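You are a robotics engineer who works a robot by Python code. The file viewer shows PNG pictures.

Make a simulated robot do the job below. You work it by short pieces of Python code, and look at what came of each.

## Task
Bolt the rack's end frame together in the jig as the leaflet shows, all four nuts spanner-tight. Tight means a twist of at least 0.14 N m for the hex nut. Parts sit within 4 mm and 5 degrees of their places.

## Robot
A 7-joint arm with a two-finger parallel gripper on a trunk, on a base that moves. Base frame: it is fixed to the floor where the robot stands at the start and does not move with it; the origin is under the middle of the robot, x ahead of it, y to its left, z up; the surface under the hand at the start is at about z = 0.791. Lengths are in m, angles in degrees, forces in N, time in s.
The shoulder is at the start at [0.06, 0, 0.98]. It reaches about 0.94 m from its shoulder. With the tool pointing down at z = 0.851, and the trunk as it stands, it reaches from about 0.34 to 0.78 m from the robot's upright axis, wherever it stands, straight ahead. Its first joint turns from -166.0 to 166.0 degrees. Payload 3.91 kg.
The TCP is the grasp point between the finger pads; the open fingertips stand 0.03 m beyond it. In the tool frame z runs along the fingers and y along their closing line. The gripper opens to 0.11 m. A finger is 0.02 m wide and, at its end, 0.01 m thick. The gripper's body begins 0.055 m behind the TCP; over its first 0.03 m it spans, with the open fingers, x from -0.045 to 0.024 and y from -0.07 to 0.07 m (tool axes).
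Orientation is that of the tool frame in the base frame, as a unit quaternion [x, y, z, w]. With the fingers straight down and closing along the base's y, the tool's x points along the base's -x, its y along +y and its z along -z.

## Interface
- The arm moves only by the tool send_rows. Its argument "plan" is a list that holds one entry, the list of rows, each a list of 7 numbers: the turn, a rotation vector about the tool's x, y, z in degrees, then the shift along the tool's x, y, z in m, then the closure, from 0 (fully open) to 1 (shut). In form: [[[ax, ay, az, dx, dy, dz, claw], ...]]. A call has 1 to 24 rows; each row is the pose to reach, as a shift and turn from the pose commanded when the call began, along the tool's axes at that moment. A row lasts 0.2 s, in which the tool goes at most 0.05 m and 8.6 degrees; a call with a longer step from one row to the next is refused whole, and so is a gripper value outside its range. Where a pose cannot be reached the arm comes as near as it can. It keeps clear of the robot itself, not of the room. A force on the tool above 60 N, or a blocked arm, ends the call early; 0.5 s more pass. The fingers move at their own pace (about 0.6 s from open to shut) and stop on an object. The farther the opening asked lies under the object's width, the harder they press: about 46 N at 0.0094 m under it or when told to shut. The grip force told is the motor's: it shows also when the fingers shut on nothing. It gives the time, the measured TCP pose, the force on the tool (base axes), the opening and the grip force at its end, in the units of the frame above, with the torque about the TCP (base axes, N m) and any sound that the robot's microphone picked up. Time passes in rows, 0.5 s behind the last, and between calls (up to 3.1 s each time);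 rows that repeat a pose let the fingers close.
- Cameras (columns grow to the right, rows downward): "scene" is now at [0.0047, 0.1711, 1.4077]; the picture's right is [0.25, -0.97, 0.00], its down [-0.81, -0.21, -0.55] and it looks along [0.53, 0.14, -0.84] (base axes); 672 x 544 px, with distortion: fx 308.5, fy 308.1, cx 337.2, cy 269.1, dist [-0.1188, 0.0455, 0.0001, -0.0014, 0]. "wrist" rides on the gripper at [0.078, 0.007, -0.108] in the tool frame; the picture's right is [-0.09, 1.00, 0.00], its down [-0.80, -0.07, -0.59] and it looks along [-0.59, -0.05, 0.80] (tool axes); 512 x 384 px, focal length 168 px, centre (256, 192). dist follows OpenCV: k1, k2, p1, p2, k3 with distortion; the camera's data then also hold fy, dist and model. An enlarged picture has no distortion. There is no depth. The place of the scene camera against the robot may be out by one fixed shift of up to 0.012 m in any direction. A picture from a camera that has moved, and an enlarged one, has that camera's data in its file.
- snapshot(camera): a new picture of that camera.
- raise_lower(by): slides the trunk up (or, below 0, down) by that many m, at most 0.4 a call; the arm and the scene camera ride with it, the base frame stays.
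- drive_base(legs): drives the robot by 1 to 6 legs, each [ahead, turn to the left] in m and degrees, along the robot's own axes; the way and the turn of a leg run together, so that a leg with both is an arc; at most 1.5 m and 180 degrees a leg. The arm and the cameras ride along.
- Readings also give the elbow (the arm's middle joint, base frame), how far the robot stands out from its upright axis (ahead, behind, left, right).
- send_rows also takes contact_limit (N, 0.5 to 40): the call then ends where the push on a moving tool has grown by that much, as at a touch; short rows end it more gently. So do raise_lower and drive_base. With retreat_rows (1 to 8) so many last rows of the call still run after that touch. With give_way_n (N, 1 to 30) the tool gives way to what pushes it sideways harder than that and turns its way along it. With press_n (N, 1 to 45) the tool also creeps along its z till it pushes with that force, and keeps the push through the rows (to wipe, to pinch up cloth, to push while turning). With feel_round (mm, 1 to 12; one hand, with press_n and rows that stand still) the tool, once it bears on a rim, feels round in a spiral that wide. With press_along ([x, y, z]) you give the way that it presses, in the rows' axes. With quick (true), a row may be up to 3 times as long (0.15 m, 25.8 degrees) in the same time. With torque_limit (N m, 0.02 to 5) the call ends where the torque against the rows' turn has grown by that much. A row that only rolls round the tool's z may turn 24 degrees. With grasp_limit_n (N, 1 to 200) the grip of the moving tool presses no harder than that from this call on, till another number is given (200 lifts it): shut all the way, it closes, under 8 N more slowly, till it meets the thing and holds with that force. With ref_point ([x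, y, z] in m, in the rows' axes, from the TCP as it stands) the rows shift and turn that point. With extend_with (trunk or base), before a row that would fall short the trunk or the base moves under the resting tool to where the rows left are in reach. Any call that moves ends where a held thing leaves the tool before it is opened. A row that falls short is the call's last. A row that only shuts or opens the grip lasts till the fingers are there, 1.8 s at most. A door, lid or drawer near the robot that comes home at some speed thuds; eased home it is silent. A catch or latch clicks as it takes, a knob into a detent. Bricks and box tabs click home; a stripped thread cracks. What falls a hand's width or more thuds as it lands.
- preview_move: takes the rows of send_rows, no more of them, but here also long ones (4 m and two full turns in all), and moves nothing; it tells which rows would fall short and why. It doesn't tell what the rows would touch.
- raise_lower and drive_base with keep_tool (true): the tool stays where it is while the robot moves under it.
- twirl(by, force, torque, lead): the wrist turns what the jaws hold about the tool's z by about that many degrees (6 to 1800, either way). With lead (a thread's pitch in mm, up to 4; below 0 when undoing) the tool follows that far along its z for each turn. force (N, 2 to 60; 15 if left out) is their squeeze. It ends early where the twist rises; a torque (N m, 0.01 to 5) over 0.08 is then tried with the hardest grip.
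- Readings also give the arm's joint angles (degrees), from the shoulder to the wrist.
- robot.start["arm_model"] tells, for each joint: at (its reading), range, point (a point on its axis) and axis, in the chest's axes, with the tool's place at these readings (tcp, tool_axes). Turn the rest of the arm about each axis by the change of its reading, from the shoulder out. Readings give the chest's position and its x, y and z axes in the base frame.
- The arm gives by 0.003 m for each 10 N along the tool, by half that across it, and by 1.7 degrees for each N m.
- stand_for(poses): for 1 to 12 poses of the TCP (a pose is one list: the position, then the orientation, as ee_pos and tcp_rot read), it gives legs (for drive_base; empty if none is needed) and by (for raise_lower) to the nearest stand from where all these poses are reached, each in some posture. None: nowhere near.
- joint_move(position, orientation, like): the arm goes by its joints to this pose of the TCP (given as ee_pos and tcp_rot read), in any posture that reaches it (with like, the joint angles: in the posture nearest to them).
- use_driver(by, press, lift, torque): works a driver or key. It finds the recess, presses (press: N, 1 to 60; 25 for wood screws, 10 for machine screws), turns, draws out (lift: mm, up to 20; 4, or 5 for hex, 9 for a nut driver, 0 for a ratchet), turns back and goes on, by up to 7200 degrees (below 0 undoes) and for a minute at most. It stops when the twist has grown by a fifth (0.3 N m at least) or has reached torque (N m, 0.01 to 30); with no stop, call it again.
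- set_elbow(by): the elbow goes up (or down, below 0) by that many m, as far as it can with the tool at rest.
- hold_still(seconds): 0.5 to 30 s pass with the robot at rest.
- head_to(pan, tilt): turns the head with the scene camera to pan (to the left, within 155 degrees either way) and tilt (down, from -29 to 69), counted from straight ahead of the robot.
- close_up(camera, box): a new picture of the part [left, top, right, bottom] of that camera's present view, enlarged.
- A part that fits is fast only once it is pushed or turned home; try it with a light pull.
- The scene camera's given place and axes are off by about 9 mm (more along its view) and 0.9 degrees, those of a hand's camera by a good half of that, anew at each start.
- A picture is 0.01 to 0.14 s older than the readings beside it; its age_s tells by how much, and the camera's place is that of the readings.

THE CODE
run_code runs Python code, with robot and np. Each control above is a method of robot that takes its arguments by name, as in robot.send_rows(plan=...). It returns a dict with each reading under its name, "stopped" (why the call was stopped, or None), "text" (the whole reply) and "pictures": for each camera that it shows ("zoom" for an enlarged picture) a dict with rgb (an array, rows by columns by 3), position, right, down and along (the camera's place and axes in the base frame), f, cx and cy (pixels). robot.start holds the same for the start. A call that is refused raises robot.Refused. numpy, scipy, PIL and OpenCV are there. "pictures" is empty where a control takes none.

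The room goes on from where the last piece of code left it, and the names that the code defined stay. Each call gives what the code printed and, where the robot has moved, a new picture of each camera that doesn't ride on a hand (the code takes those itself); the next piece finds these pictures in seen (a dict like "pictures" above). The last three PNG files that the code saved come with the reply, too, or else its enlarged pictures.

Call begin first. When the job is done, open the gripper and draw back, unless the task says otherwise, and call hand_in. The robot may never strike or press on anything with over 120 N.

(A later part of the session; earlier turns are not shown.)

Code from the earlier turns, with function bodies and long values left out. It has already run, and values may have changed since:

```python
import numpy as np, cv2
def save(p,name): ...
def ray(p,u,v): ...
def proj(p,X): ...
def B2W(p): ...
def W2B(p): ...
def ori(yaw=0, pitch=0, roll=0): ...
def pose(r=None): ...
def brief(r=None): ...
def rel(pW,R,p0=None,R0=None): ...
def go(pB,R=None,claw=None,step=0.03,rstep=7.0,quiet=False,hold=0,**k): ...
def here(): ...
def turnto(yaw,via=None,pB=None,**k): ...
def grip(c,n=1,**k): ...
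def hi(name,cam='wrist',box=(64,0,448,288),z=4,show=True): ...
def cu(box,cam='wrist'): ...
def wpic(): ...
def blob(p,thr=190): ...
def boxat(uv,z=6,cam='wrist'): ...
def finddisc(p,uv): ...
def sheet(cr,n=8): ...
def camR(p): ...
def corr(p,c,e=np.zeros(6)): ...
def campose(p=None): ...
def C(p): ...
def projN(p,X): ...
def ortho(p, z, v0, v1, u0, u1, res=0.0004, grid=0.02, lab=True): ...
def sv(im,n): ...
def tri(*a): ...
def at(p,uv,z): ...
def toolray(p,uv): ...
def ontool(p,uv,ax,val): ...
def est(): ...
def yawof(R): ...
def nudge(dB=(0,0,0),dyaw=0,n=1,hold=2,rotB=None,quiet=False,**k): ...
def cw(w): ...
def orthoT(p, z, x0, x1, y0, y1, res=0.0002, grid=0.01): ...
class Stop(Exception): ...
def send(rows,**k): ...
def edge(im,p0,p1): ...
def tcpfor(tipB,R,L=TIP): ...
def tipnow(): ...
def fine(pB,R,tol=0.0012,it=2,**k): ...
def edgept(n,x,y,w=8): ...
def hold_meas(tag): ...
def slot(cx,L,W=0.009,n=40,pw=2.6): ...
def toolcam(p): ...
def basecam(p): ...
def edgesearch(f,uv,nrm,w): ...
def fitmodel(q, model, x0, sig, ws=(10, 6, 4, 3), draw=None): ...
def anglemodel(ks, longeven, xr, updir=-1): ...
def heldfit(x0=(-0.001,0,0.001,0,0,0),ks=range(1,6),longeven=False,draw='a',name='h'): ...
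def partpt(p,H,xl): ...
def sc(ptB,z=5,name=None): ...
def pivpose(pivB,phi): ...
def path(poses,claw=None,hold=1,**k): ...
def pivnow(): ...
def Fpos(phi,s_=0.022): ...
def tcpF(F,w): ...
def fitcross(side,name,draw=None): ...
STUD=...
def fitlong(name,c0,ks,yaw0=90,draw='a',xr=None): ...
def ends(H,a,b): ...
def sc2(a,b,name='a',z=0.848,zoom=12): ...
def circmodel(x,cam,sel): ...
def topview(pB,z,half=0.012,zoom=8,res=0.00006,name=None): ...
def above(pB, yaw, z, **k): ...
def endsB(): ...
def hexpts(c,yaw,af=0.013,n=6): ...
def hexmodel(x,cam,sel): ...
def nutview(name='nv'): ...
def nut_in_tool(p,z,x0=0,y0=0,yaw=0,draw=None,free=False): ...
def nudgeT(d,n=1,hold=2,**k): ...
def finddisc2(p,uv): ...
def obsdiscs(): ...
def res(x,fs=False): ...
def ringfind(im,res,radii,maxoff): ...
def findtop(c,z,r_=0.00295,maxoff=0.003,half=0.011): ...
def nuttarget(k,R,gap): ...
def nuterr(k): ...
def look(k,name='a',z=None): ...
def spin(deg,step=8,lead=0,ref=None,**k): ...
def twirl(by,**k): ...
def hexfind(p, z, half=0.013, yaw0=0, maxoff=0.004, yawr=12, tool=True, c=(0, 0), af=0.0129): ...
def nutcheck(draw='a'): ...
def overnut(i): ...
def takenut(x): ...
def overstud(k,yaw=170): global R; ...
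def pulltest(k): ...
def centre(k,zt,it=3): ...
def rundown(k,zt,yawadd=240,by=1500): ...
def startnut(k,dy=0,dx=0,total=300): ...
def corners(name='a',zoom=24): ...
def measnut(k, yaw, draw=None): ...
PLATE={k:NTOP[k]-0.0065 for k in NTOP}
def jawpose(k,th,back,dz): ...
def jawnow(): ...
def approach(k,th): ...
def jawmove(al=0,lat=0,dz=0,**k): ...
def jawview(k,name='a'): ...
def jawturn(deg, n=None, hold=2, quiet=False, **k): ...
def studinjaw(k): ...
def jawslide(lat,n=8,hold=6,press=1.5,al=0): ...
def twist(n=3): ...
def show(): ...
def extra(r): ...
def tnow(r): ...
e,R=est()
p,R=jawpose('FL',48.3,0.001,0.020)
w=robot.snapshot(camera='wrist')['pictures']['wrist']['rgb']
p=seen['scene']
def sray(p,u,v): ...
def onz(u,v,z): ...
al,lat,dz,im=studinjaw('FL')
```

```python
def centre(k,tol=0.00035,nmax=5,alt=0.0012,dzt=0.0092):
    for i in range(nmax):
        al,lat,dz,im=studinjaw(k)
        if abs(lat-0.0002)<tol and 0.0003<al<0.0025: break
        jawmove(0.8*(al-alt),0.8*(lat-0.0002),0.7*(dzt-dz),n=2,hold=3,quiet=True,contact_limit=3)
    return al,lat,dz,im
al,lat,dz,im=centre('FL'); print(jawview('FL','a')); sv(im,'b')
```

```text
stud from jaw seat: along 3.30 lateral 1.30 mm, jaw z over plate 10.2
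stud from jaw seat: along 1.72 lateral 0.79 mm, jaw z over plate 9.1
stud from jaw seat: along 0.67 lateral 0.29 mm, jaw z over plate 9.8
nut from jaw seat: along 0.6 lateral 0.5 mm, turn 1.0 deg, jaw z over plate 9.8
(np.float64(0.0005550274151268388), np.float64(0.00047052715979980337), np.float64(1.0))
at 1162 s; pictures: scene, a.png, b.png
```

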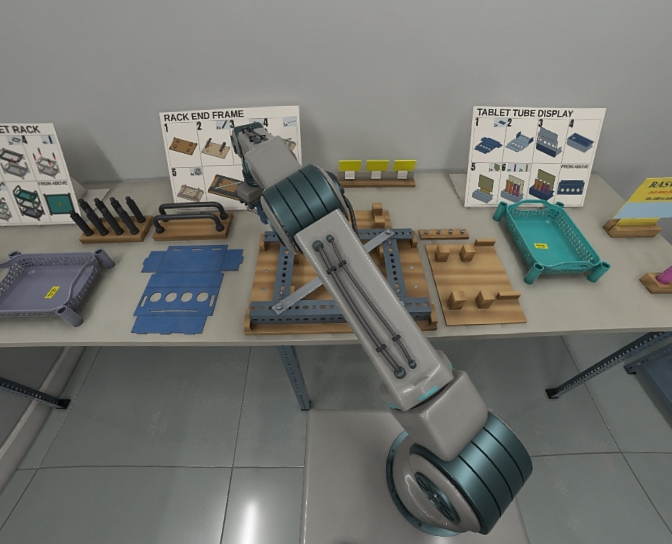

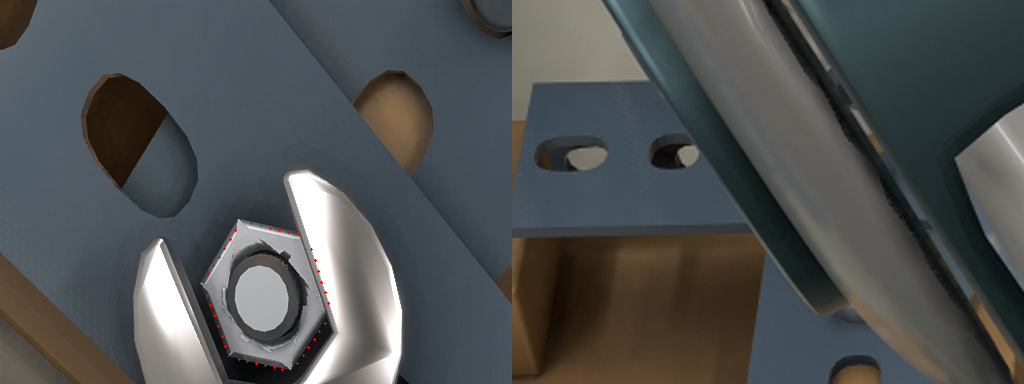

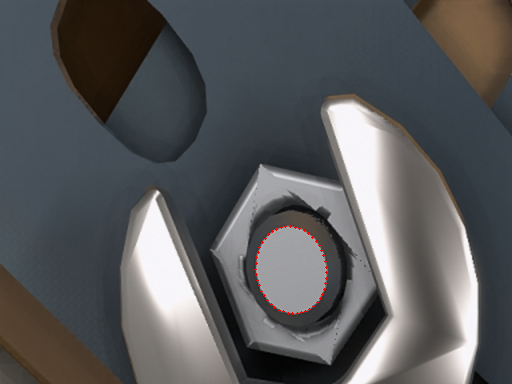

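```python
r=jawmove(-0.0004,lat-0.0002,-(dz-0.0012),n=14,contact_limit=1.8)
al,lat,dz,im=studinjaw('FL'); show(); print(jawview('FL','a')); sv(im,'b')
```

```text
t1164 B [0.5706 0.5335 0.8744] yaw 48.33 z [ 0.012  0.013 -1.   ] F [ 0.2  0.4 -1. ] T [ 0.02 -0.   -0.01] w 0.0122 g 46.5 j [-38.8, 59.0, -18.7, 49.4, 17.1, 72.7, -26.0] STOP: stopped in row 8: the force on the tool changed by as much as was asked; the commanded pose now lies on the row's line, as far along as the tool got
stud from jaw seat: along 0.57 lateral -0.85 mm, jaw z over plate 5.9
yaw 48.3 twist -0.001 (Tz -0.003) F tool [-0.1  0.   0.6] z 6.1
nut from jaw seat: along 0.5 lateral -1.0 mm, turn 0.0 deg, jaw z over plate 6.1
(np.float64(0.0004948027175728563), np.float64(-0.00102194851564693), np.float64(0.0))
at 1166 s; pictures: scene, a.png, b.png
```

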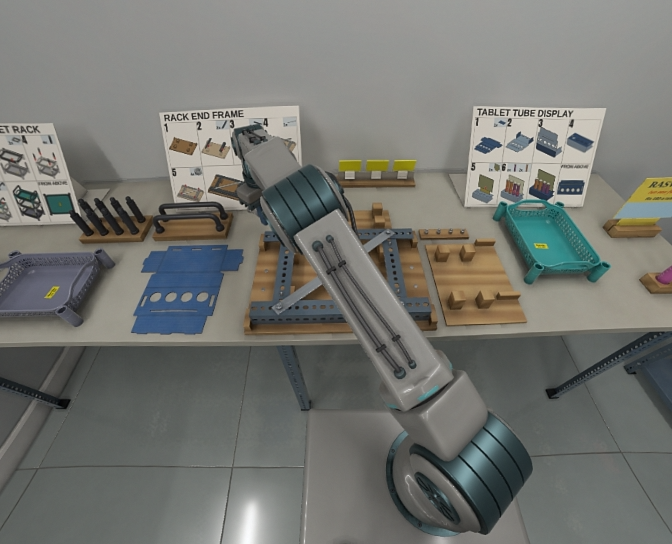

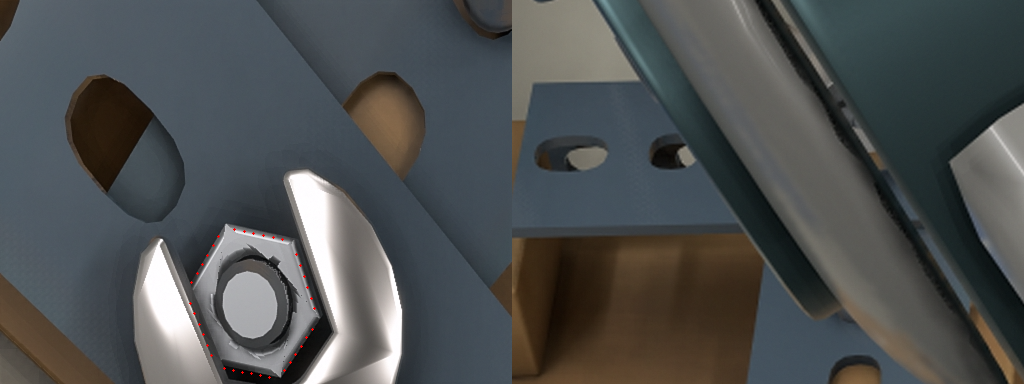

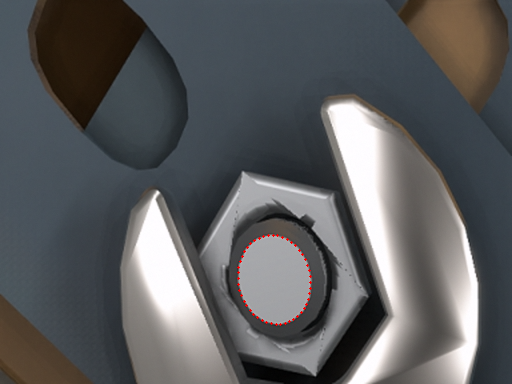

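```python
jawslide(-0.0010,al=-0.0003)
al,lat,dz,im=studinjaw('FL'); show(); print(jawview('FL','a')); sv(im,'b')
```

```text
t1169 B [0.5705 0.5331 0.8682] yaw 48.33 z [ 0.012  0.013 -1.   ] F [ 0.2 -0.2 -0.9] T [ 0.01 -0.   -0.02] w 0.0122 g 45.5 j [-38.7, 59.5, -18.5, 49.4, 17.1, 72.2, -26.1] 
[0.02, -0.17, -0.73]
stud from jaw seat: along 0.90 lateral 0.22 mm, jaw z over plate -0.2
yaw 48.4 twist 0.003 (Tz -0.003) F tool [0.1 0.1 0.7] z -0.2
nut from jaw seat: along 0.9 lateral 0.2 mm, turn 0.0 deg, jaw z over plate -0.2
(np.float64(0.000899948012719875), np.float64(0.0001977249825790008), np.float64(0.0))
at 1171 s; pictures: scene, a.png, b.png
```

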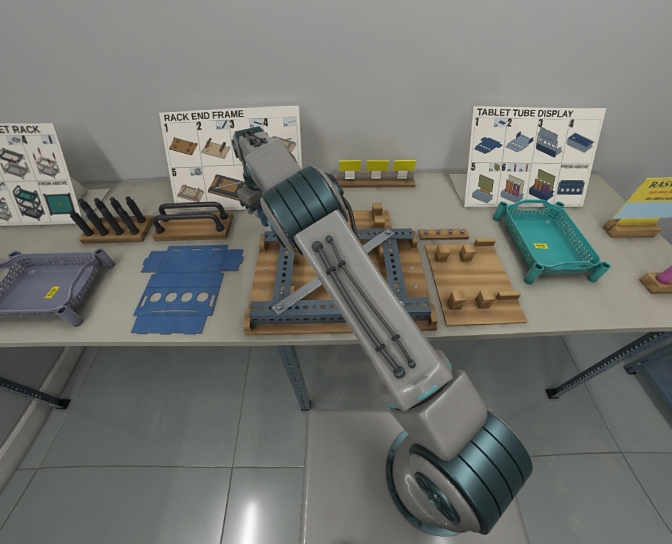

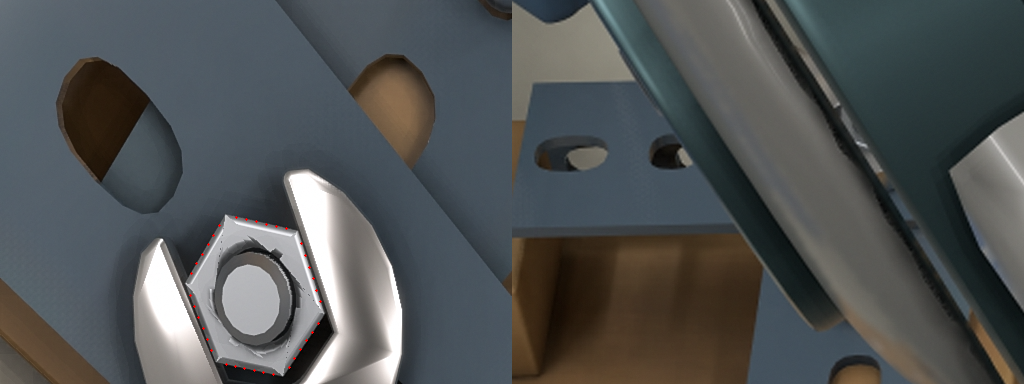

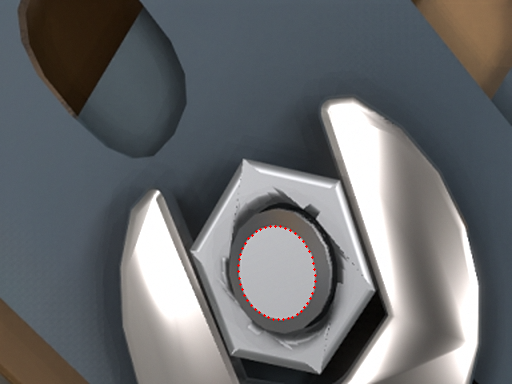

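```python
jawmove(0.0006,0,0.0013,n=2); show()
def crank(k,steps,deg=4.0,lim=0.33):
    L=[]
    for i in range(steps):
        r=jawturn(deg,n=3,hold=0,quiet=True); t=tnow(r); L.append(t)
        e,R=est(); j=jawnow(); off=R.inv().apply(B2W(np.r_[STUD[k]-j[:2],0]))
        print('yaw %.1f tnow %.3f'%(yawof(R),t),'F tool',R.inv().apply(r['ft_force']).round(1),'dz %.1f'%((j[2]-PLATE[k])*1e3)); extra(r)
        if r['stopped'] or t>lim or np.linalg.norm(r['ft_force'])>9: print('halt'); break
    return L
L=crank('FL',10); show(); print(jawview('FL','a'))
```

```text
t1172 B [0.5696 0.532  0.8699] yaw 48.18 z [ 0.012  0.013 -1.   ] F [-0.4 -0.2 -0.6] T [ 0.01 -0.01 -0.1 ] w 0.0122 g 45.8 j [-38.6, 59.4, -18.5, 49.5, 17.1, 72.1, -26.1] 
yaw 48.3 twist 0.034 (Tz -0.047) F tool [0.2 1.  0.8] z 1.2
yaw 44.3 tnow 0.022 F tool [0.7 2.  0.1] dz 1.0
yaw 40.2 tnow 0.053 F tool [0.9 2.5 0.5] dz 0.8
yaw 36.0 tnow 0.016 F tool [-1.4  1.6 -0.7] dz 1.9
yaw 32.2 tnow -0.043 F tool [-0.5  0.2  0.4] dz 0.5
yaw 28.2 tnow 0.047 F tool [-1.5 -2.1  0.6] dz 1.4
yaw 24.4 tnow 0.017 F tool [ 3.6 -0.9  1.2] dz 1.5
yaw 20.4 tnow -0.008 F tool [ 1.2 -1.2  0.9] dz 1.5
yaw 16.4 tnow 0.011 F tool [ 0.7 -1.4  2.1] dz 0.6
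yaw 12.2 tnow 0.024 F tool [0.7 0.2 1.8] dz 1.2
yaw 8.3 tnow 0.098 F tool [2.9 0.4 2.3] dz 0.9
yaw 8.3 twist 0.019 (Tz -0.003) F tool [2.6 0.2 2. ] z 1.4
nut from jaw seat: along 1.0 lateral 0.3 mm, turn -4.0 deg, jaw z over plate 1.4
(np.float64(0.0010148493915461796), np.float64(0.00026530060151234823), np.float64(-4.0))
at 1187 s; pictures: scene, a.png
```

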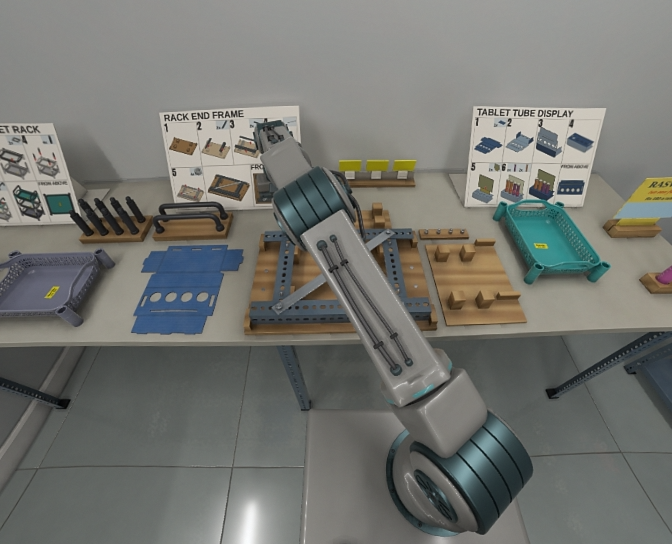

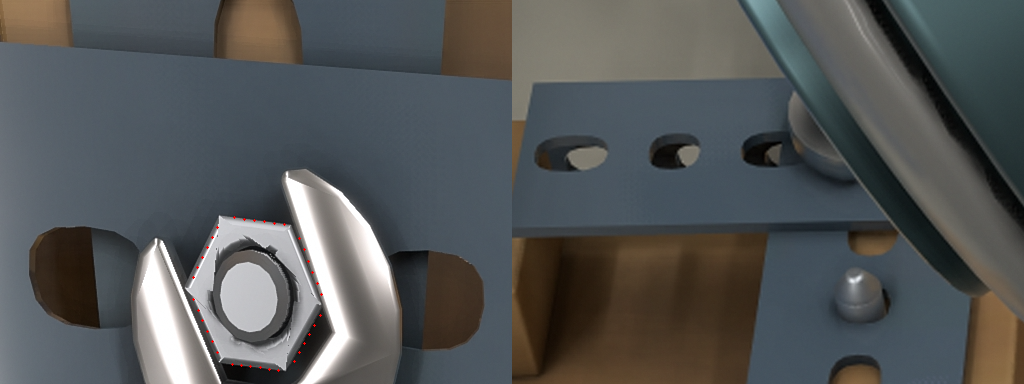

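```python
L=crank('FL',13,deg=3.0); show(); print(jawview('FL','a'))
```

```text
yaw 4.9 tnow 0.108 F tool [-2.1  1.7  0.1] dz 1.8
yaw 2.3 tnow 0.068 F tool [-0.8  0.1 -0.5] dz 1.6
yaw -0.6 tnow 0.152 F tool [ 0.6 -0.5  1.4] dz 2.0
yaw -3.7 tnow 0.168 F tool [-3.   0.2  1.2] dz 1.6
yaw -6.6 tnow 0.110 F tool [-1.1 -2.1 -1.7] dz 1.9
yaw -9.3 tnow 0.142 F tool [ 0.5 -2.2  0.5] dz 1.4
yaw -12.4 tnow 0.014 F tool [ 0.8 -1.1  0.3] dz 1.1
yaw -15.6 tnow 0.166 F tool [ 0.7 -1.   0.3] dz 1.1
yaw -18.9 tnow -0.001 F tool [-1.4 -1.8 -0.1] dz 1.7
yaw -21.5 tnow 0.173 F tool [-3.2 -1.   2.8] dz 1.4
yaw -24.7 tnow 0.028 F tool [-0.1 -2.8  2.9] dz 1.3
yaw -27.5 tnow 0.294 F tool [-0.3  1.   3.2] dz 1.5
yaw -30.5 tnow 0.291 F tool [-0.6  0.   0.3] dz 1.5
yaw -30.6 twist 0.143 (Tz 0.207) F tool [-1.6 -0.8 -0.1] z 0.8
nut from jaw seat: along 0.7 lateral -0.1 mm, turn -4.0 deg, jaw z over plate 0.8
(np.float64(0.0006714719417187735), np.float64(-0.00010138850691343314), np.float64(-4.0))
at 1203 s; pictures: scene, a.png
```

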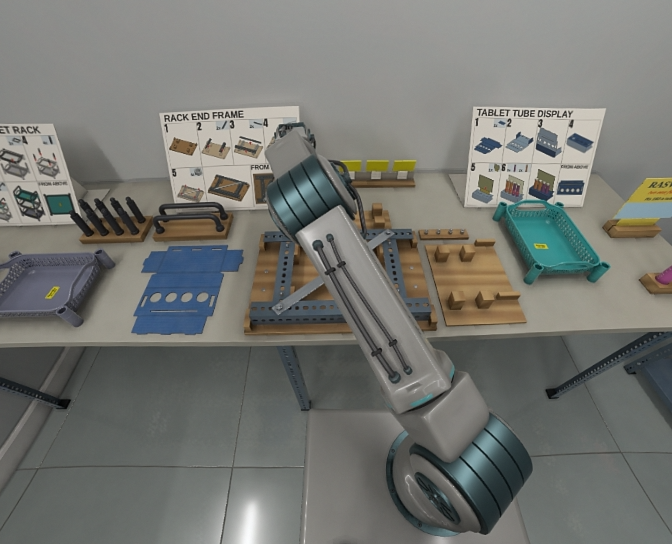

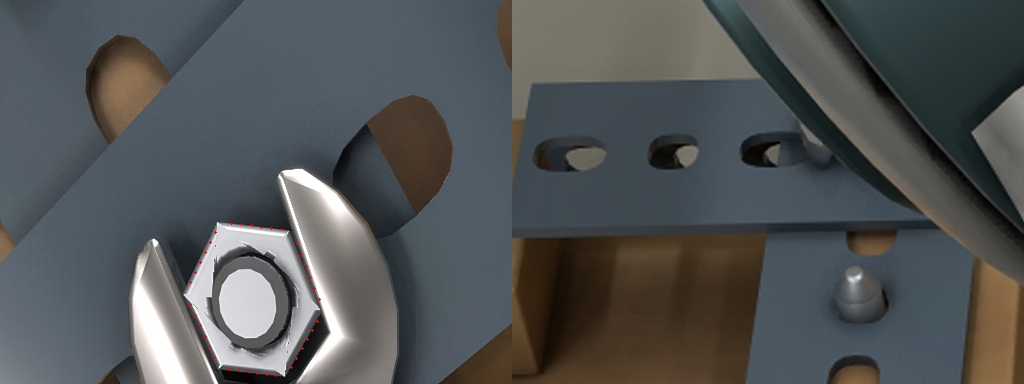

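```python
L=crank('FL',5,deg=1.0,lim=0.38); print(np.mean(L)); show(); print(jawview('FL','a'))
```

```text
yaw -31.4 tnow 0.275 F tool [-1.2 -0.7  1.5] dz 1.1
yaw -32.4 tnow 0.133 F tool [-2.3 -1.7  1.9] dz 1.4
yaw -33.5 tnow 0.271 F tool [-3.7 -0.5 -0.5] dz 1.5
yaw -34.5 tnow 0.287 F tool [-3.4 -0.8 -0.7] dz 1.0
yaw -35.4 tnow 0.340 F tool [-2.9 -0.6  1.3] dz 1.9
0.2613152987407511
yaw -35.6 twist 0.140 (Tz 0.277) F tool [-2.9 -1.7  1.5] z 1.6
nut from jaw seat: along 0.7 lateral -0.3 mm, turn -4.0 deg, jaw z over plate 1.6
(np.float64(0.0006672523121027669), np.float64(-0.00029197494392472416), np.float64(-4.0))
at 1208 s; pictures: scene, a.png
```

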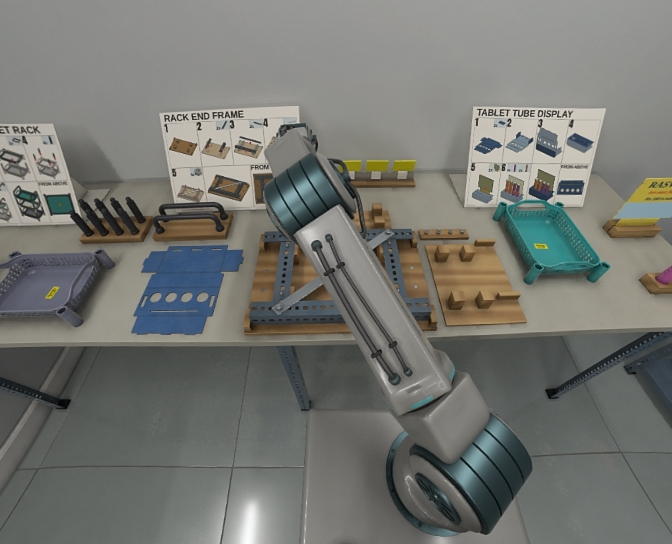

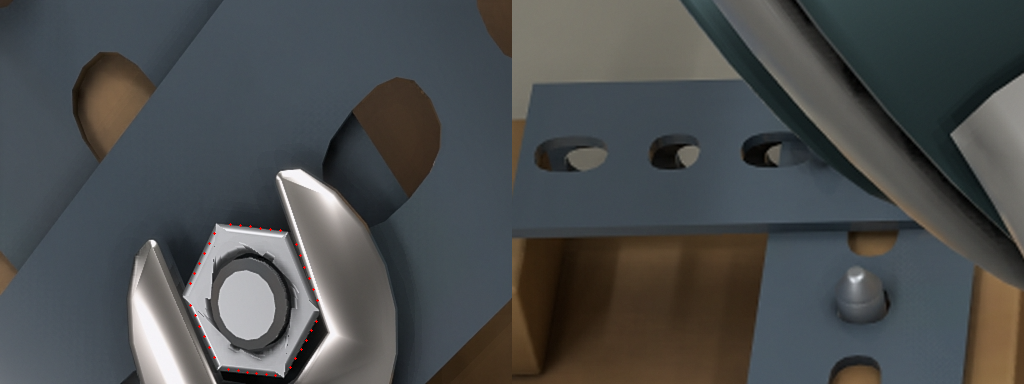

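```python
jawturn(-2.5,n=2,hold=2); show()
r=jawmove(0,0,0.016,n=8,contact_limit=5); show()
al,lat,dz,im=studinjaw('FL'); sv(im,'c')
assert dz>0.013
e,R=est(); go(np.r_[e[:2],0.91],R,quiet=True)
p,R=jawpose('NL',111.3,0.001,0.045); go(p,R,step=0.025,rstep=7,quiet=True)
p,R=jawpose('NL',111.3,0.001,0.022); go(p,R,step=0.01,hold=3); CUR='NL'
print(jawview('NL','a')); al,lat,dz,im=studinjaw('NL'); 
w=robot.snapshot(camera='wrist')['pictures']['wrist']['rgb']; sv(np.hstack([im,w]),'b')
```

```text
t1210 B [0.5881 0.4341 0.8705] yaw -32.96 z [ 0.013 -0.011 -1.   ] F [-2.1 -4.5 -1.6] T [-0.15  0.05  0.35] w 0.0122 g 46.1 j [-39.1, 57.0, -33.7, 60.0, 28.7, 70.0, 40.2] 
yaw -33.0 twist -0.019 (Tz 0.303) F tool [ 0.  -4.2  1.4] z 2.0
t1214 B [0.5861 0.4338 0.886 ] yaw -33.08 z [ 0.013 -0.01  -1.   ] F [ 0.5  0.3 -1. ] T [-0.03 -0.01  0.01] w 0.0122 g 45.8 j [-39.0, 55.8, -33.8, 59.6, 28.3, 71.3, 40.4] 
yaw -33.1 twist -0.019 (Tz -0.017) F tool [-0.2 -0.   0.7] z 16.6
stud from jaw seat: along 0.69 lateral -0.17 mm, jaw z over plate 16.6
t1222 B [0.264  0.5441 0.8939] yaw 111.20 z [-0.003  0.013 -1.   ] F [-0.5  0.3  0. ] T [ 0.    0.01 -0.01] w 0.0122 g 45.7 j [-53.2, 22.6, -1.8, 111.4, 2.0, 45.7, -62.7] 
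nut from jaw seat: along -0.1 lateral -0.3 mm, turn 0.0 deg, jaw z over plate 23.2
(np.float64(-0.00013720288451656465), np.float64(-0.00032646173698958183), np.float64(0.0))
stud from jaw seat: along -0.32 lateral -0.06 mm, jaw z over plate 23.2
at 1222 s; pictures: scene, c.png, a.png, b.png
```

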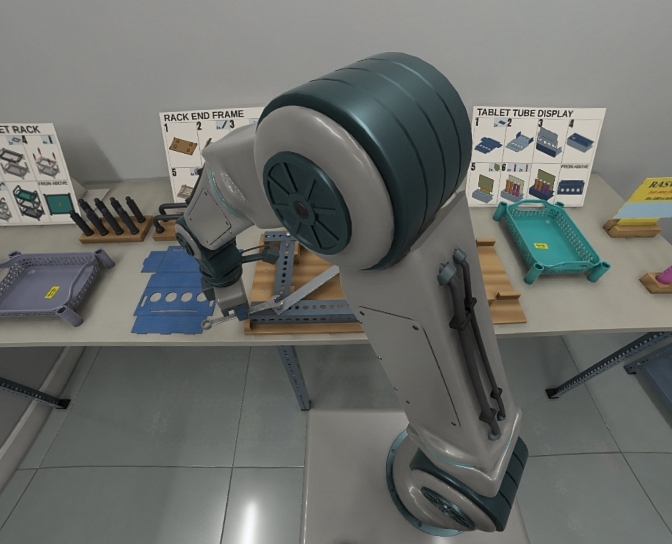

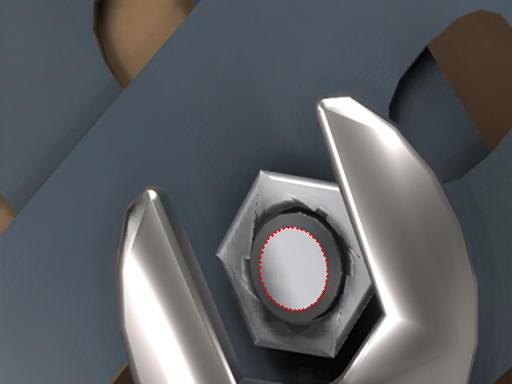

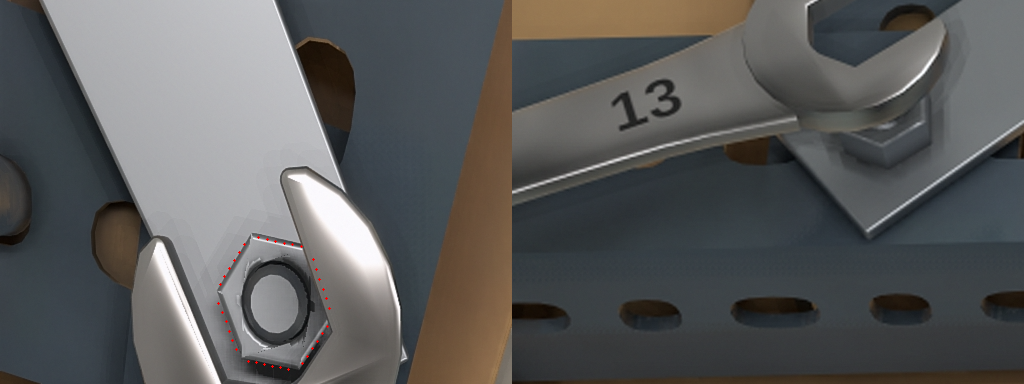

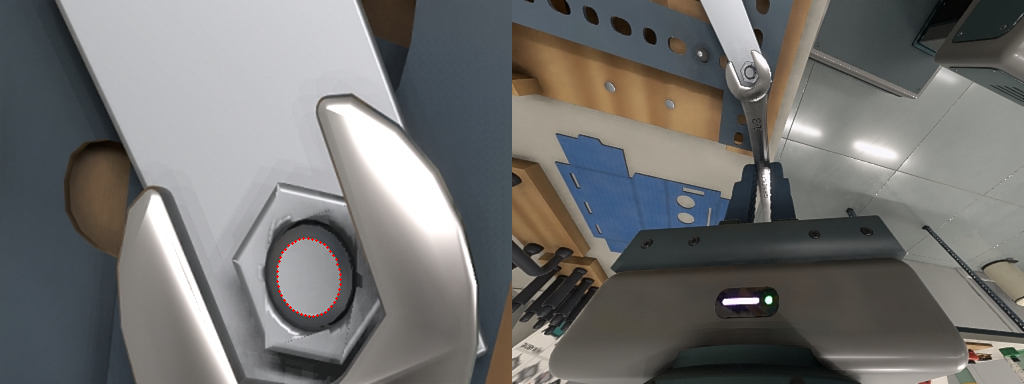

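```python
jawmove(al-0.0015,lat-0.0002,-(dz-0.011),n=6,hold=3,contact_limit=3)
al,lat,dz,im=centre('NL'); print(jawview('NL','a')); sv(im,'b'); z=sc(np.r_[STUD['NL']+np.array([0.0,0.05]),0.843],6,'c')
```

```text
t1224 B [0.2615 0.545  0.8825] yaw 111.20 z [-0.003  0.013 -1.   ] F [ 0.7  0.1 -1.2] T [0.   0.01 0.  ] w 0.0122 g 45.8 j [-53.2, 23.8, -1.6, 111.9, 2.0, 43.9, -62.5] 
stud from jaw seat: along 1.01 lateral 0.11 mm, jaw z over plate 11.3
nut from jaw seat: along 1.1 lateral -0.2 mm, turn 0.0 deg, jaw z over plate 11.3
(np.float64(0.0010923716059267421), np.float64(-0.00024272484117118182), np.float64(0.0))
at 1224 s; pictures: scene, a.png, b.png, c.png
```

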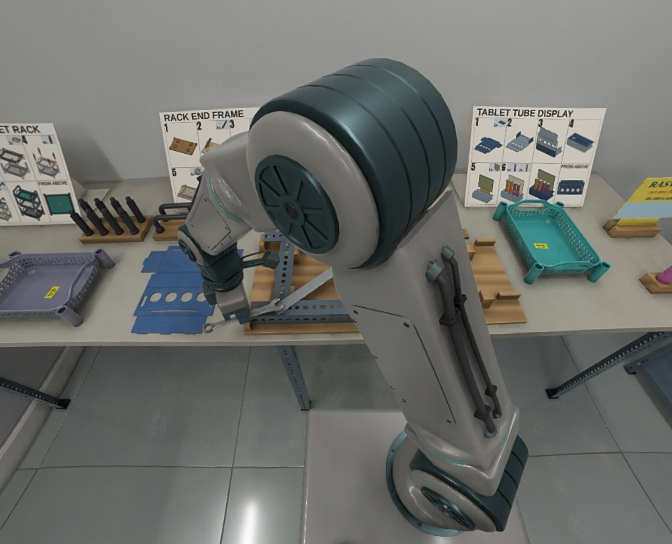

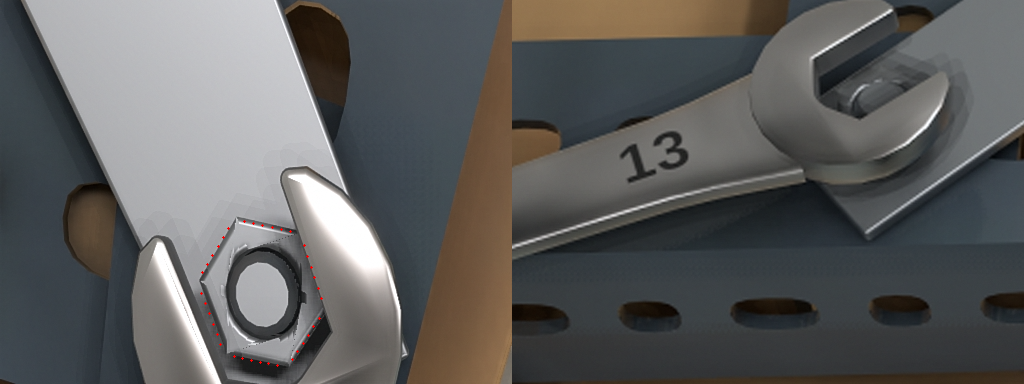

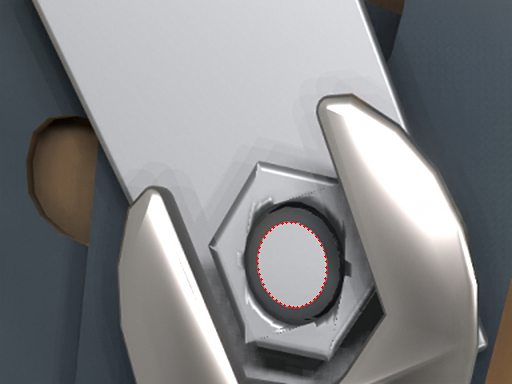

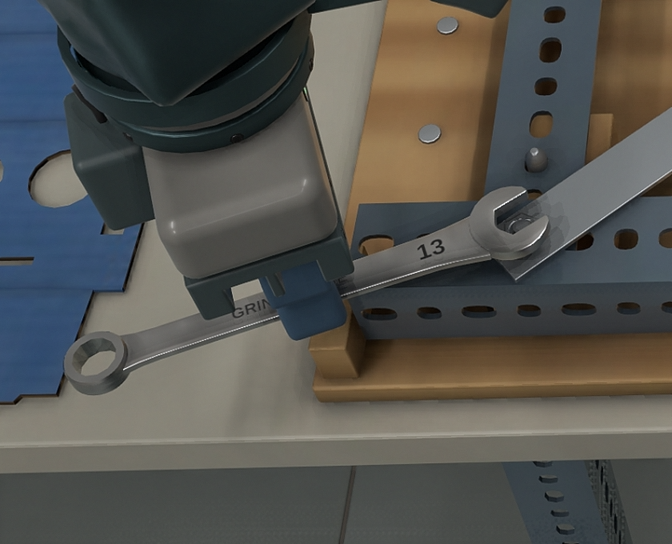

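```python
r=jawmove(0,lat-0.0001,-(dz-0.0012),n=16,contact_limit=1.8)
al,lat,dz,im=studinjaw('NL'); show(); print(jawview('NL','a')); sv(im,'b')
```

```text
t1226 B [0.2613 0.5441 0.8775] yaw 111.20 z [-0.004  0.011 -1.   ] F [1.3 0.6 0.7] T [-0.11 -0.08  0.  ] w 0.0122 g 45.7 j [-53.3, 24.2, -1.6, 112.4, 1.8, 43.1, -62.4] STOP: stopped in row 8: the force on the tool changed by as much as was asked; the commanded pose now lies on the row's line, as far along as the tool got
stud from jaw seat: along 0.42 lateral -1.09 mm, jaw z over plate 6.3
yaw 111.3 twist -0.003 (Tz 0.013) F tool [-0.2 -0.2 -0.4] z 6.3
nut from jaw seat: along 0.6 lateral -1.2 mm, turn -1.0 deg, jaw z over plate 6.3
(np.float64(0.0005611336359234203), np.float64(-0.0012091523023383041), np.float64(-1.0))
at 1228 s; pictures: scene, a.png, b.png
```

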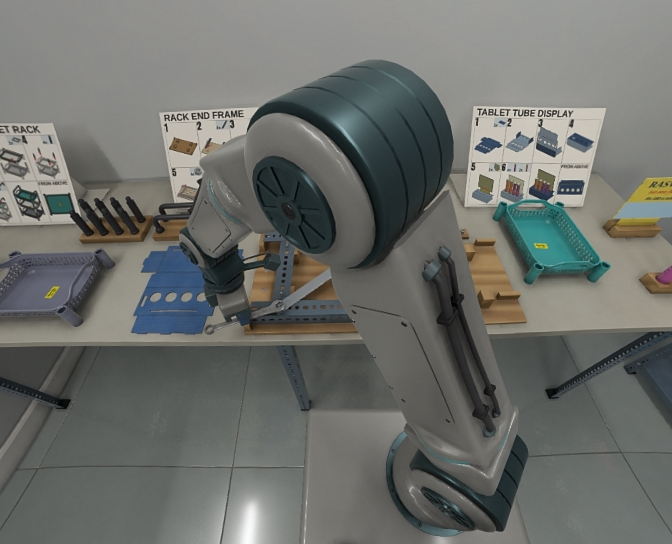

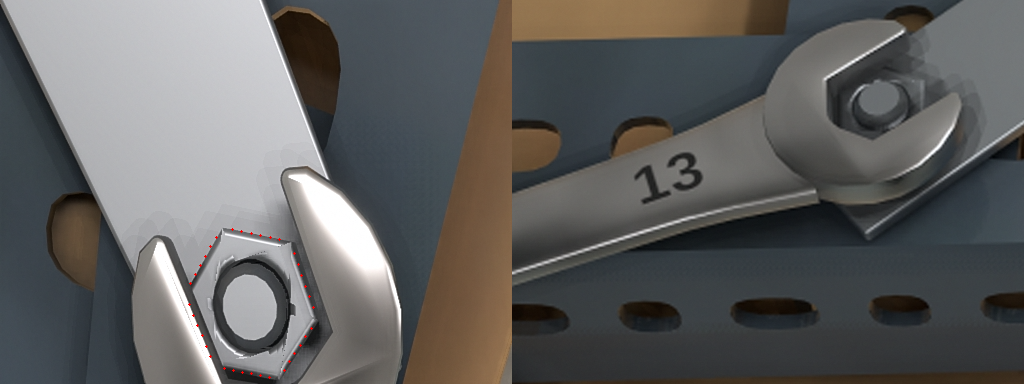

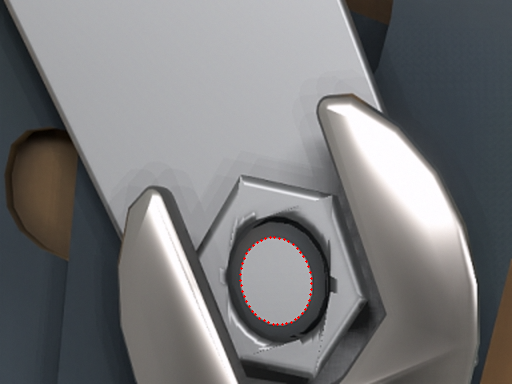

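```python
jawslide(-0.0012,al=-0.0004)
al,lat,dz,im=studinjaw('NL'); show(); print(jawview('NL','a')); sv(im,'b')
```

```text
t1231 B [0.2615 0.5445 0.8778] yaw 111.20 z [-0.004  0.011 -1.   ] F [-0.1  0.3  2.2] T [-0.17 -0.04 -0.01] w 0.0122 g 46.2 j [-53.2, 24.4, -1.6, 112.0, 1.8, 43.3, -62.3] 
[0.06, -0.17, 0.74]
stud from jaw seat: along 0.83 lateral 0.43 mm, jaw z over plate 6.9
yaw 111.2 twist 0.015 (Tz 0.013) F tool [-0.5  0.  -1.8] z 6.4
nut from jaw seat: along 0.8 lateral 0.2 mm, turn -1.0 deg, jaw z over plate 6.4
(np.float64(0.0007665445693502118), np.float64(0.0001874792376326397), np.float64(-1.0))
at 1233 s; pictures: scene, a.png, b.png
```

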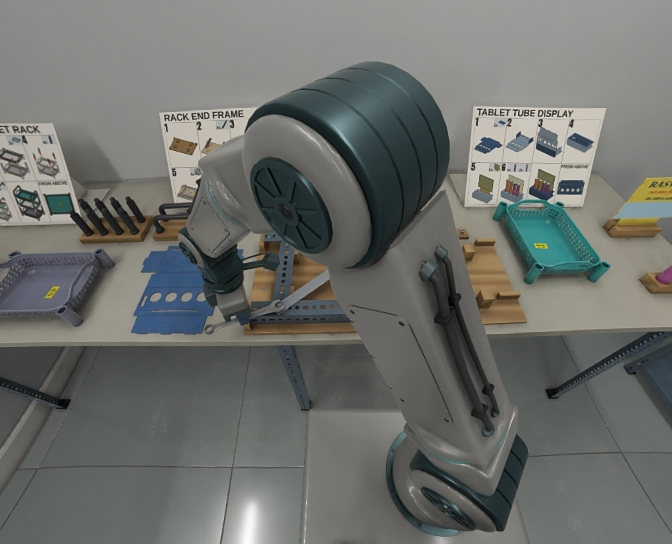

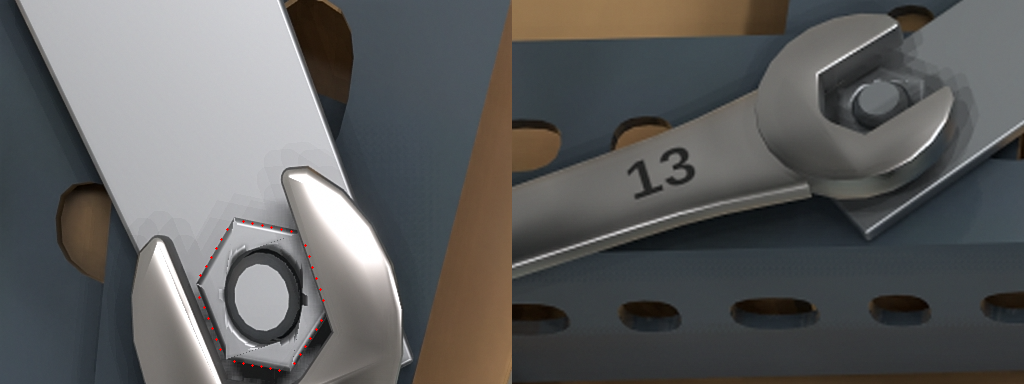

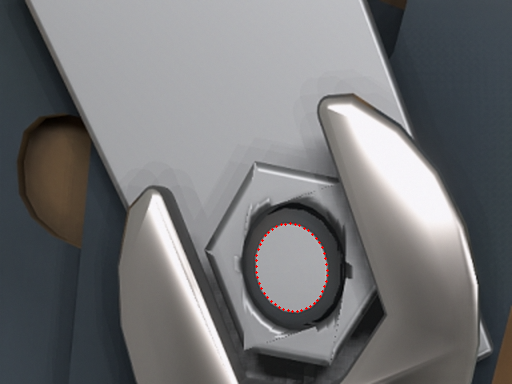

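```python
jawslide(0.0005,n=10,hold=8)
al,lat,dz,im=studinjaw('NL'); show(); print(jawview('NL','a')); sv(im,'b')
```

```text
t1237 B [0.2619 0.5457 0.8703] yaw 111.20 z [-0.006  0.012 -1.   ] F [ 0.1 -0.6 -1.3] T [ 0.03 -0.   -0.02] w 0.0122 g 46.2 j [-53.1, 25.0, -1.4, 112.4, 2.0, 42.3, -62.4] 
[-0.01, 0.22, -0.63]
stud from jaw seat: along 1.42 lateral 0.24 mm, jaw z over plate -0.5
yaw 111.2 twist -0.021 (Tz -0.010) F tool [-0.2 -0.1  0.7] z -0.3
nut from jaw seat: along 1.2 lateral -0.1 mm, turn -1.0 deg, jaw z over plate -0.3
(np.float64(0.0012234987385487726), np.float64(-0.00011217206998705146), np.float64(-1.0))
at 1238 s; pictures: scene, a.png, b.png
```

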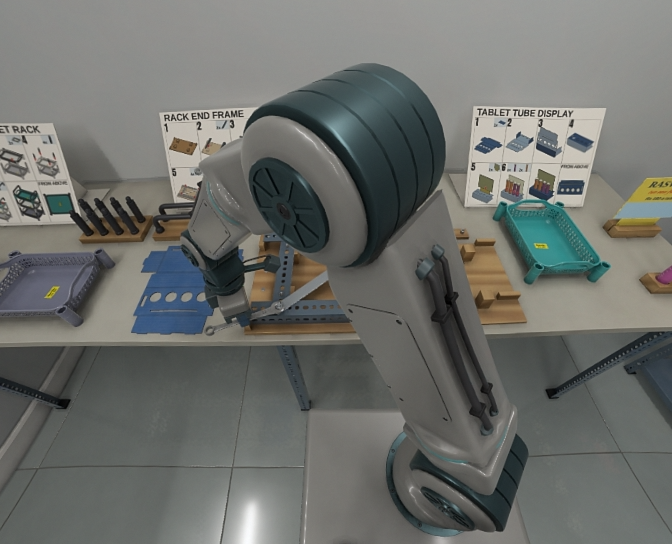

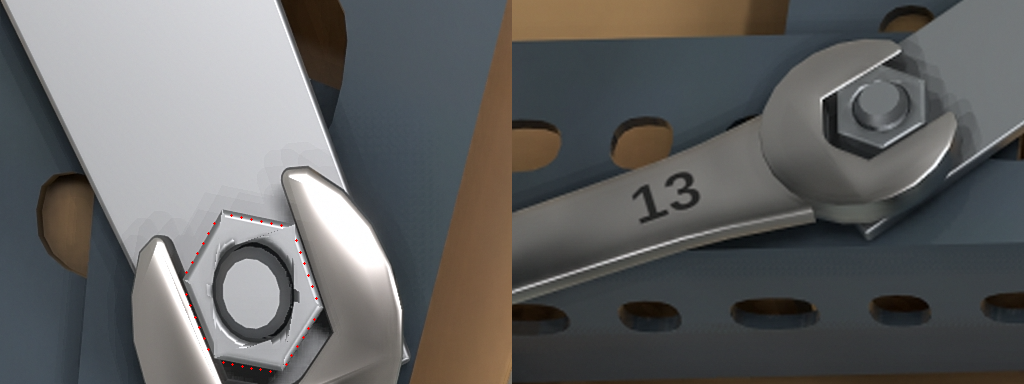

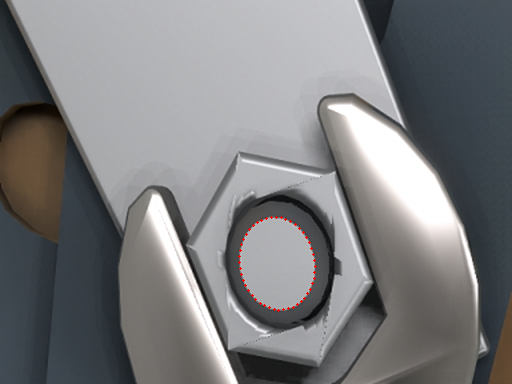

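```python
jawmove(0.001,0,0.0013,n=2); show()
L=crank('NL',10,deg=4.0); show(); L=crank('NL',8,deg=3.0); show(); print(jawview('NL','a')); z=sc(np.r_[STUD['NL']+np.array([0.03,0.02]),0.843],6,'c')
```

```text
t1239 B [0.2617 0.5454 0.871 ] yaw 111.20 z [-0.004  0.014 -1.   ] F [-0.7  0.5 -0.4] T [ 0.01 -0.03  0.04] w 0.0122 g 45.5 j [-53.0, 24.8, -1.4, 112.5, 2.0, 42.3, -62.6] 
yaw 111.2 twist -0.002 (Tz 0.023) F tool [-0.1 -0.3  0.8] z 0.2
yaw 107.1 tnow 0.077 F tool [-0.1 -1.1 -0.2] dz 0.9
yaw 103.6 tnow 0.080 F tool [-0.7 -2.6  2. ] dz 0.9
yaw 99.5 tnow 0.006 F tool [-1.  -1.7  2. ] dz 1.0
yaw 95.3 tnow 0.162 F tool [-2.8 -0.  -1.4] dz 0.4
yaw 91.4 tnow 0.058 F tool [ 1.5 -1.3  4.3] dz 1.0
yaw 87.5 tnow 0.010 F tool [-0.7 -0.9  0.4] dz 0.9
yaw 83.2 tnow 0.126 F tool [-2.   0.9 -1.8] dz 1.1
yaw 79.5 tnow 0.036 F tool [-2.6 -1.2  1.5] dz 0.9
yaw 75.2 tnow 0.080 F tool [-2.5 -1.   2.1] dz 1.1
yaw 71.0 tnow 0.118 F tool [-2.3  1.1 -1.3] dz 1.1
yaw 71.0 twist 0.058 (Tz -0.007) F tool [-2.4  0.9 -0.7] z 1.0
yaw 68.0 tnow 0.132 F tool [1.2 1.7 0.7] dz -0.3
yaw 65.5 tnow 0.217 F tool [-4.5  1.  -0.3] dz 0.6
yaw 62.3 tnow 0.122 F tool [-2.2  0.1  1.7] dz 0.5
yaw 59.5 tnow 0.153 F tool [-0.4  0.2  2.2] dz 0.0
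yaw 56.1 tnow 0.188 F tool [2.4 1.3 2. ] dz 1.1
yaw 53.1 tnow 0.196 F tool [-0.   1.4  2.1] dz 0.7
yaw 50.2 tnow 0.225 F tool [0.5 0.1 2.3] dz 1.5
yaw 47.5 tnow 0.209 F tool [-2.8 -0.4 -0.4] dz 1.2
yaw 47.4 twist 0.099 (Tz 0.203) F tool [-3.2 -1.3  0. ] z 1.1
nut from jaw seat: along 0.3 lateral -0.2 mm, turn -4.0 deg, jaw z over plate 1.1
(np.float64(0.00027034070484469085), np.float64(-0.0002487368056979027), np.float64(-4.0))
at 1261 s; pictures: scene, a.png, c.png
```

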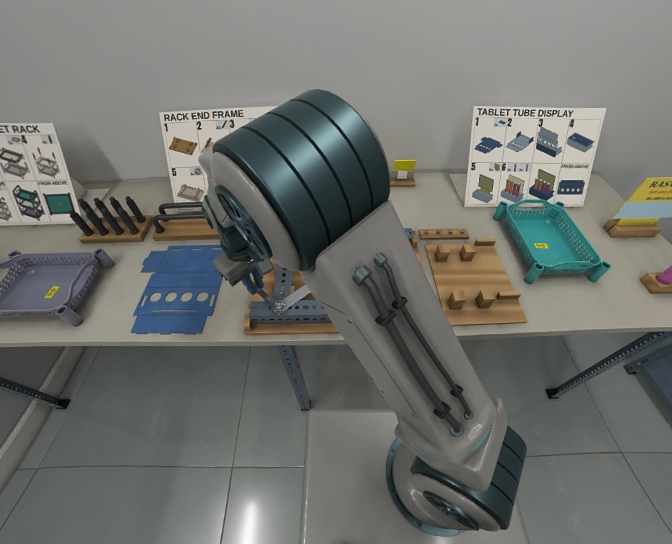

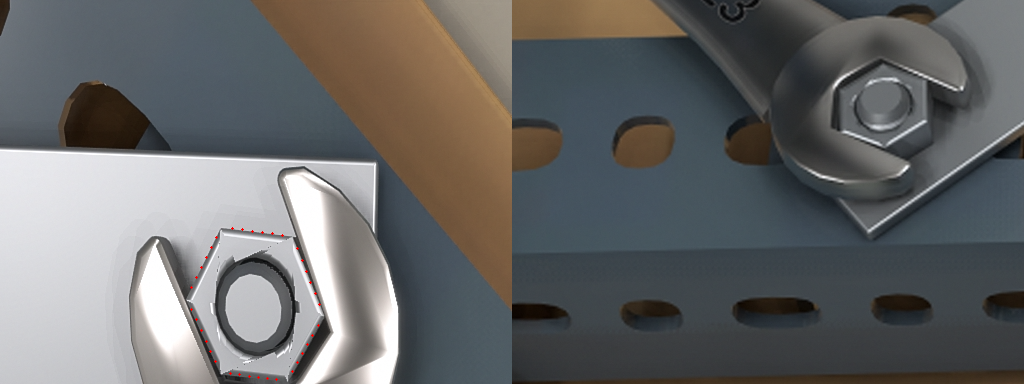

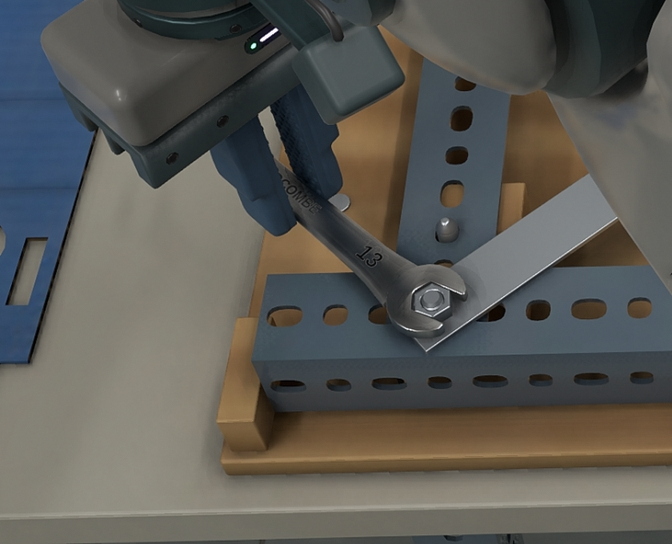

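```python
L=crank('NL',4,deg=2.5,lim=0.36); L2=crank('NL',4,deg=1.0,lim=0.36) if max(L)<0.36 else []; print(np.mean(L+L2)); show(); print(jawview('NL','a'))
```

```text
yaw 45.0 tnow 0.207 F tool [-1.9  0.7  2.4] dz 0.3
yaw 42.2 tnow 0.140 F tool [-3.3 -0.2  0.8] dz 0.6
yaw 39.6 tnow 0.170 F tool [-1.6  0.2 -0.3] dz 1.8
yaw 37.2 tnow 0.232 F tool [0.1 2.  0.4] dz 2.0
yaw 36.7 tnow 0.298 F tool [-1.7  2.5  2.1] dz 2.1
yaw 35.2 tnow 0.202 F tool [-2.2  0.1 -0.3] dz 0.8
yaw 34.4 tnow 0.277 F tool [-2.6 -0.1 -0.5] dz 0.7
yaw 33.4 tnow 0.239 F tool [-0.8  0.7  0. ] dz 0.9
0.22063904379682714
yaw 33.2 twist 0.128 (Tz 0.090) F tool [0.8 0.5 0.2] z 0.9
nut from jaw seat: along 0.1 lateral -0.4 mm, turn -5.0 deg, jaw z over plate 0.9
(np.float64(7.329680430643908e-05), np.float64(-0.00042270911906121147), np.float64(-5.0))
at 1270 s; pictures: scene, a.png
```

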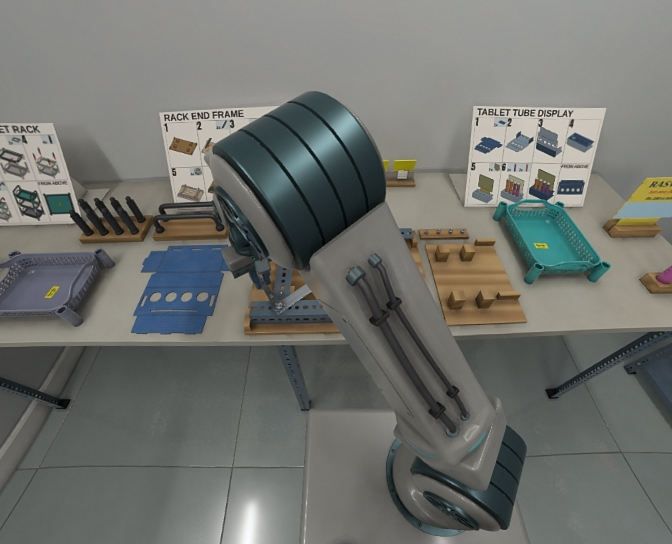

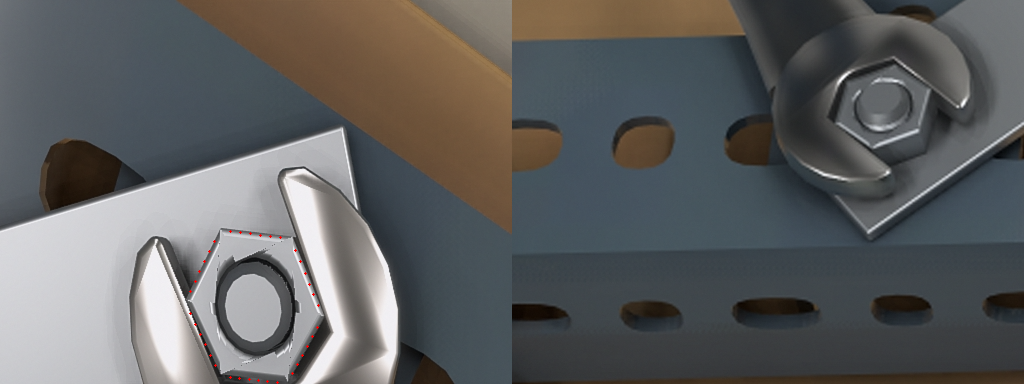

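```python
jawturn(-2.5,n=2,hold=2); show()
r=jawmove(0,0,0.016,n=8,contact_limit=5); show()
al,lat,dz,im=studinjaw('NL'); sv(im,'c')
assert dz>0.013
e,R=est(); go(np.r_[e[:2],0.91],R,quiet=True)
p,R=jawpose('NR',-66.6,0.001,0.045); go(p,R,step=0.025,rstep=7,quiet=True)
p,R=jawpose('NR',-66.6,0.001,0.022); go(p,R,step=0.01,hold=3); CUR='NR'
print(jawview('NR','a')); al,lat,dz,im=studinjaw('NR'); 
w=robot.snapshot(camera='wrist')['pictures']['wrist']['rgb']; sv(np.hstack([im,w]),'b')
rows=[]
for th in np.linspace(-66.6,-150,8):
    p,R=jawpose('NR',th,0.0,0.001); a,d=rel(B2W(p),R); rows.append([*a,*d,1.0])
print(robot.preview_move(plan=[[list(map(float,x)) for x in rows]])['text'])
```

```text
t1271 B [0.3542 0.5203 0.8711] yaw 35.46 z [ 0.012  0.009 -1.   ] F [1.3 0.9 0.3] T [-0.   -0.02 -0.02] w 0.0122 g 46.2 j [-57.3, 31.3, -19.4, 103.1, 13.6, 46.9, -5.8] 
yaw 35.5 twist -0.002 (Tz -0.003) F tool [-2.1  0.1  0. ] z -0.3
t1275 B [0.3543 0.5203 0.8863] yaw 35.46 z [ 0.012  0.009 -1.   ] F [ 0.8 -0.6 -1.6] T [ 0.01 -0.01  0.03] w 0.0122 g 46.2 j [-57.5, 30.0, -19.7, 102.5, 12.9, 48.9, -5.2] 
yaw 35.5 twist 0.008 (Tz 0.013) F tool [ 0.  -0.1  0.8] z 15.5
stud from jaw seat: along -0.34 lateral 0.06 mm, jaw z over plate 15.5
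t1283 B [0.3251 0.1367 0.8875] yaw -66.54 z [ 0.008 -0.009 -1.   ] F [ 0.   0.  -0.7] T [ 0.    0.   -0.02] w 0.0122 g 46.6 j [-39.9, 17.3, -52.0, 130.4, 20.7, 40.2, 38.2] 
nut from jaw seat: along 0.7 lateral 0.6 mm, turn -2.0 deg, jaw z over plate 19.5
(np.float64(0.000707796119366344), np.float64(0.0006163106558395482), np.float64(-2.0))
stud from jaw seat: along 0.59 lateral 0.61 mm, jaw z over plate 19.5
would fall short: row 8 (row 8: joint 4 at its end (1 is at the shoulder); short by 0.004 m and 3.0 degrees; the last pose is in reach with the trunk moved by -0.05 m; with extend_with the robot looks for a place from which the rows are in reach)
at 1283 s; pictures: scene, c.png, a.png, b.png
```

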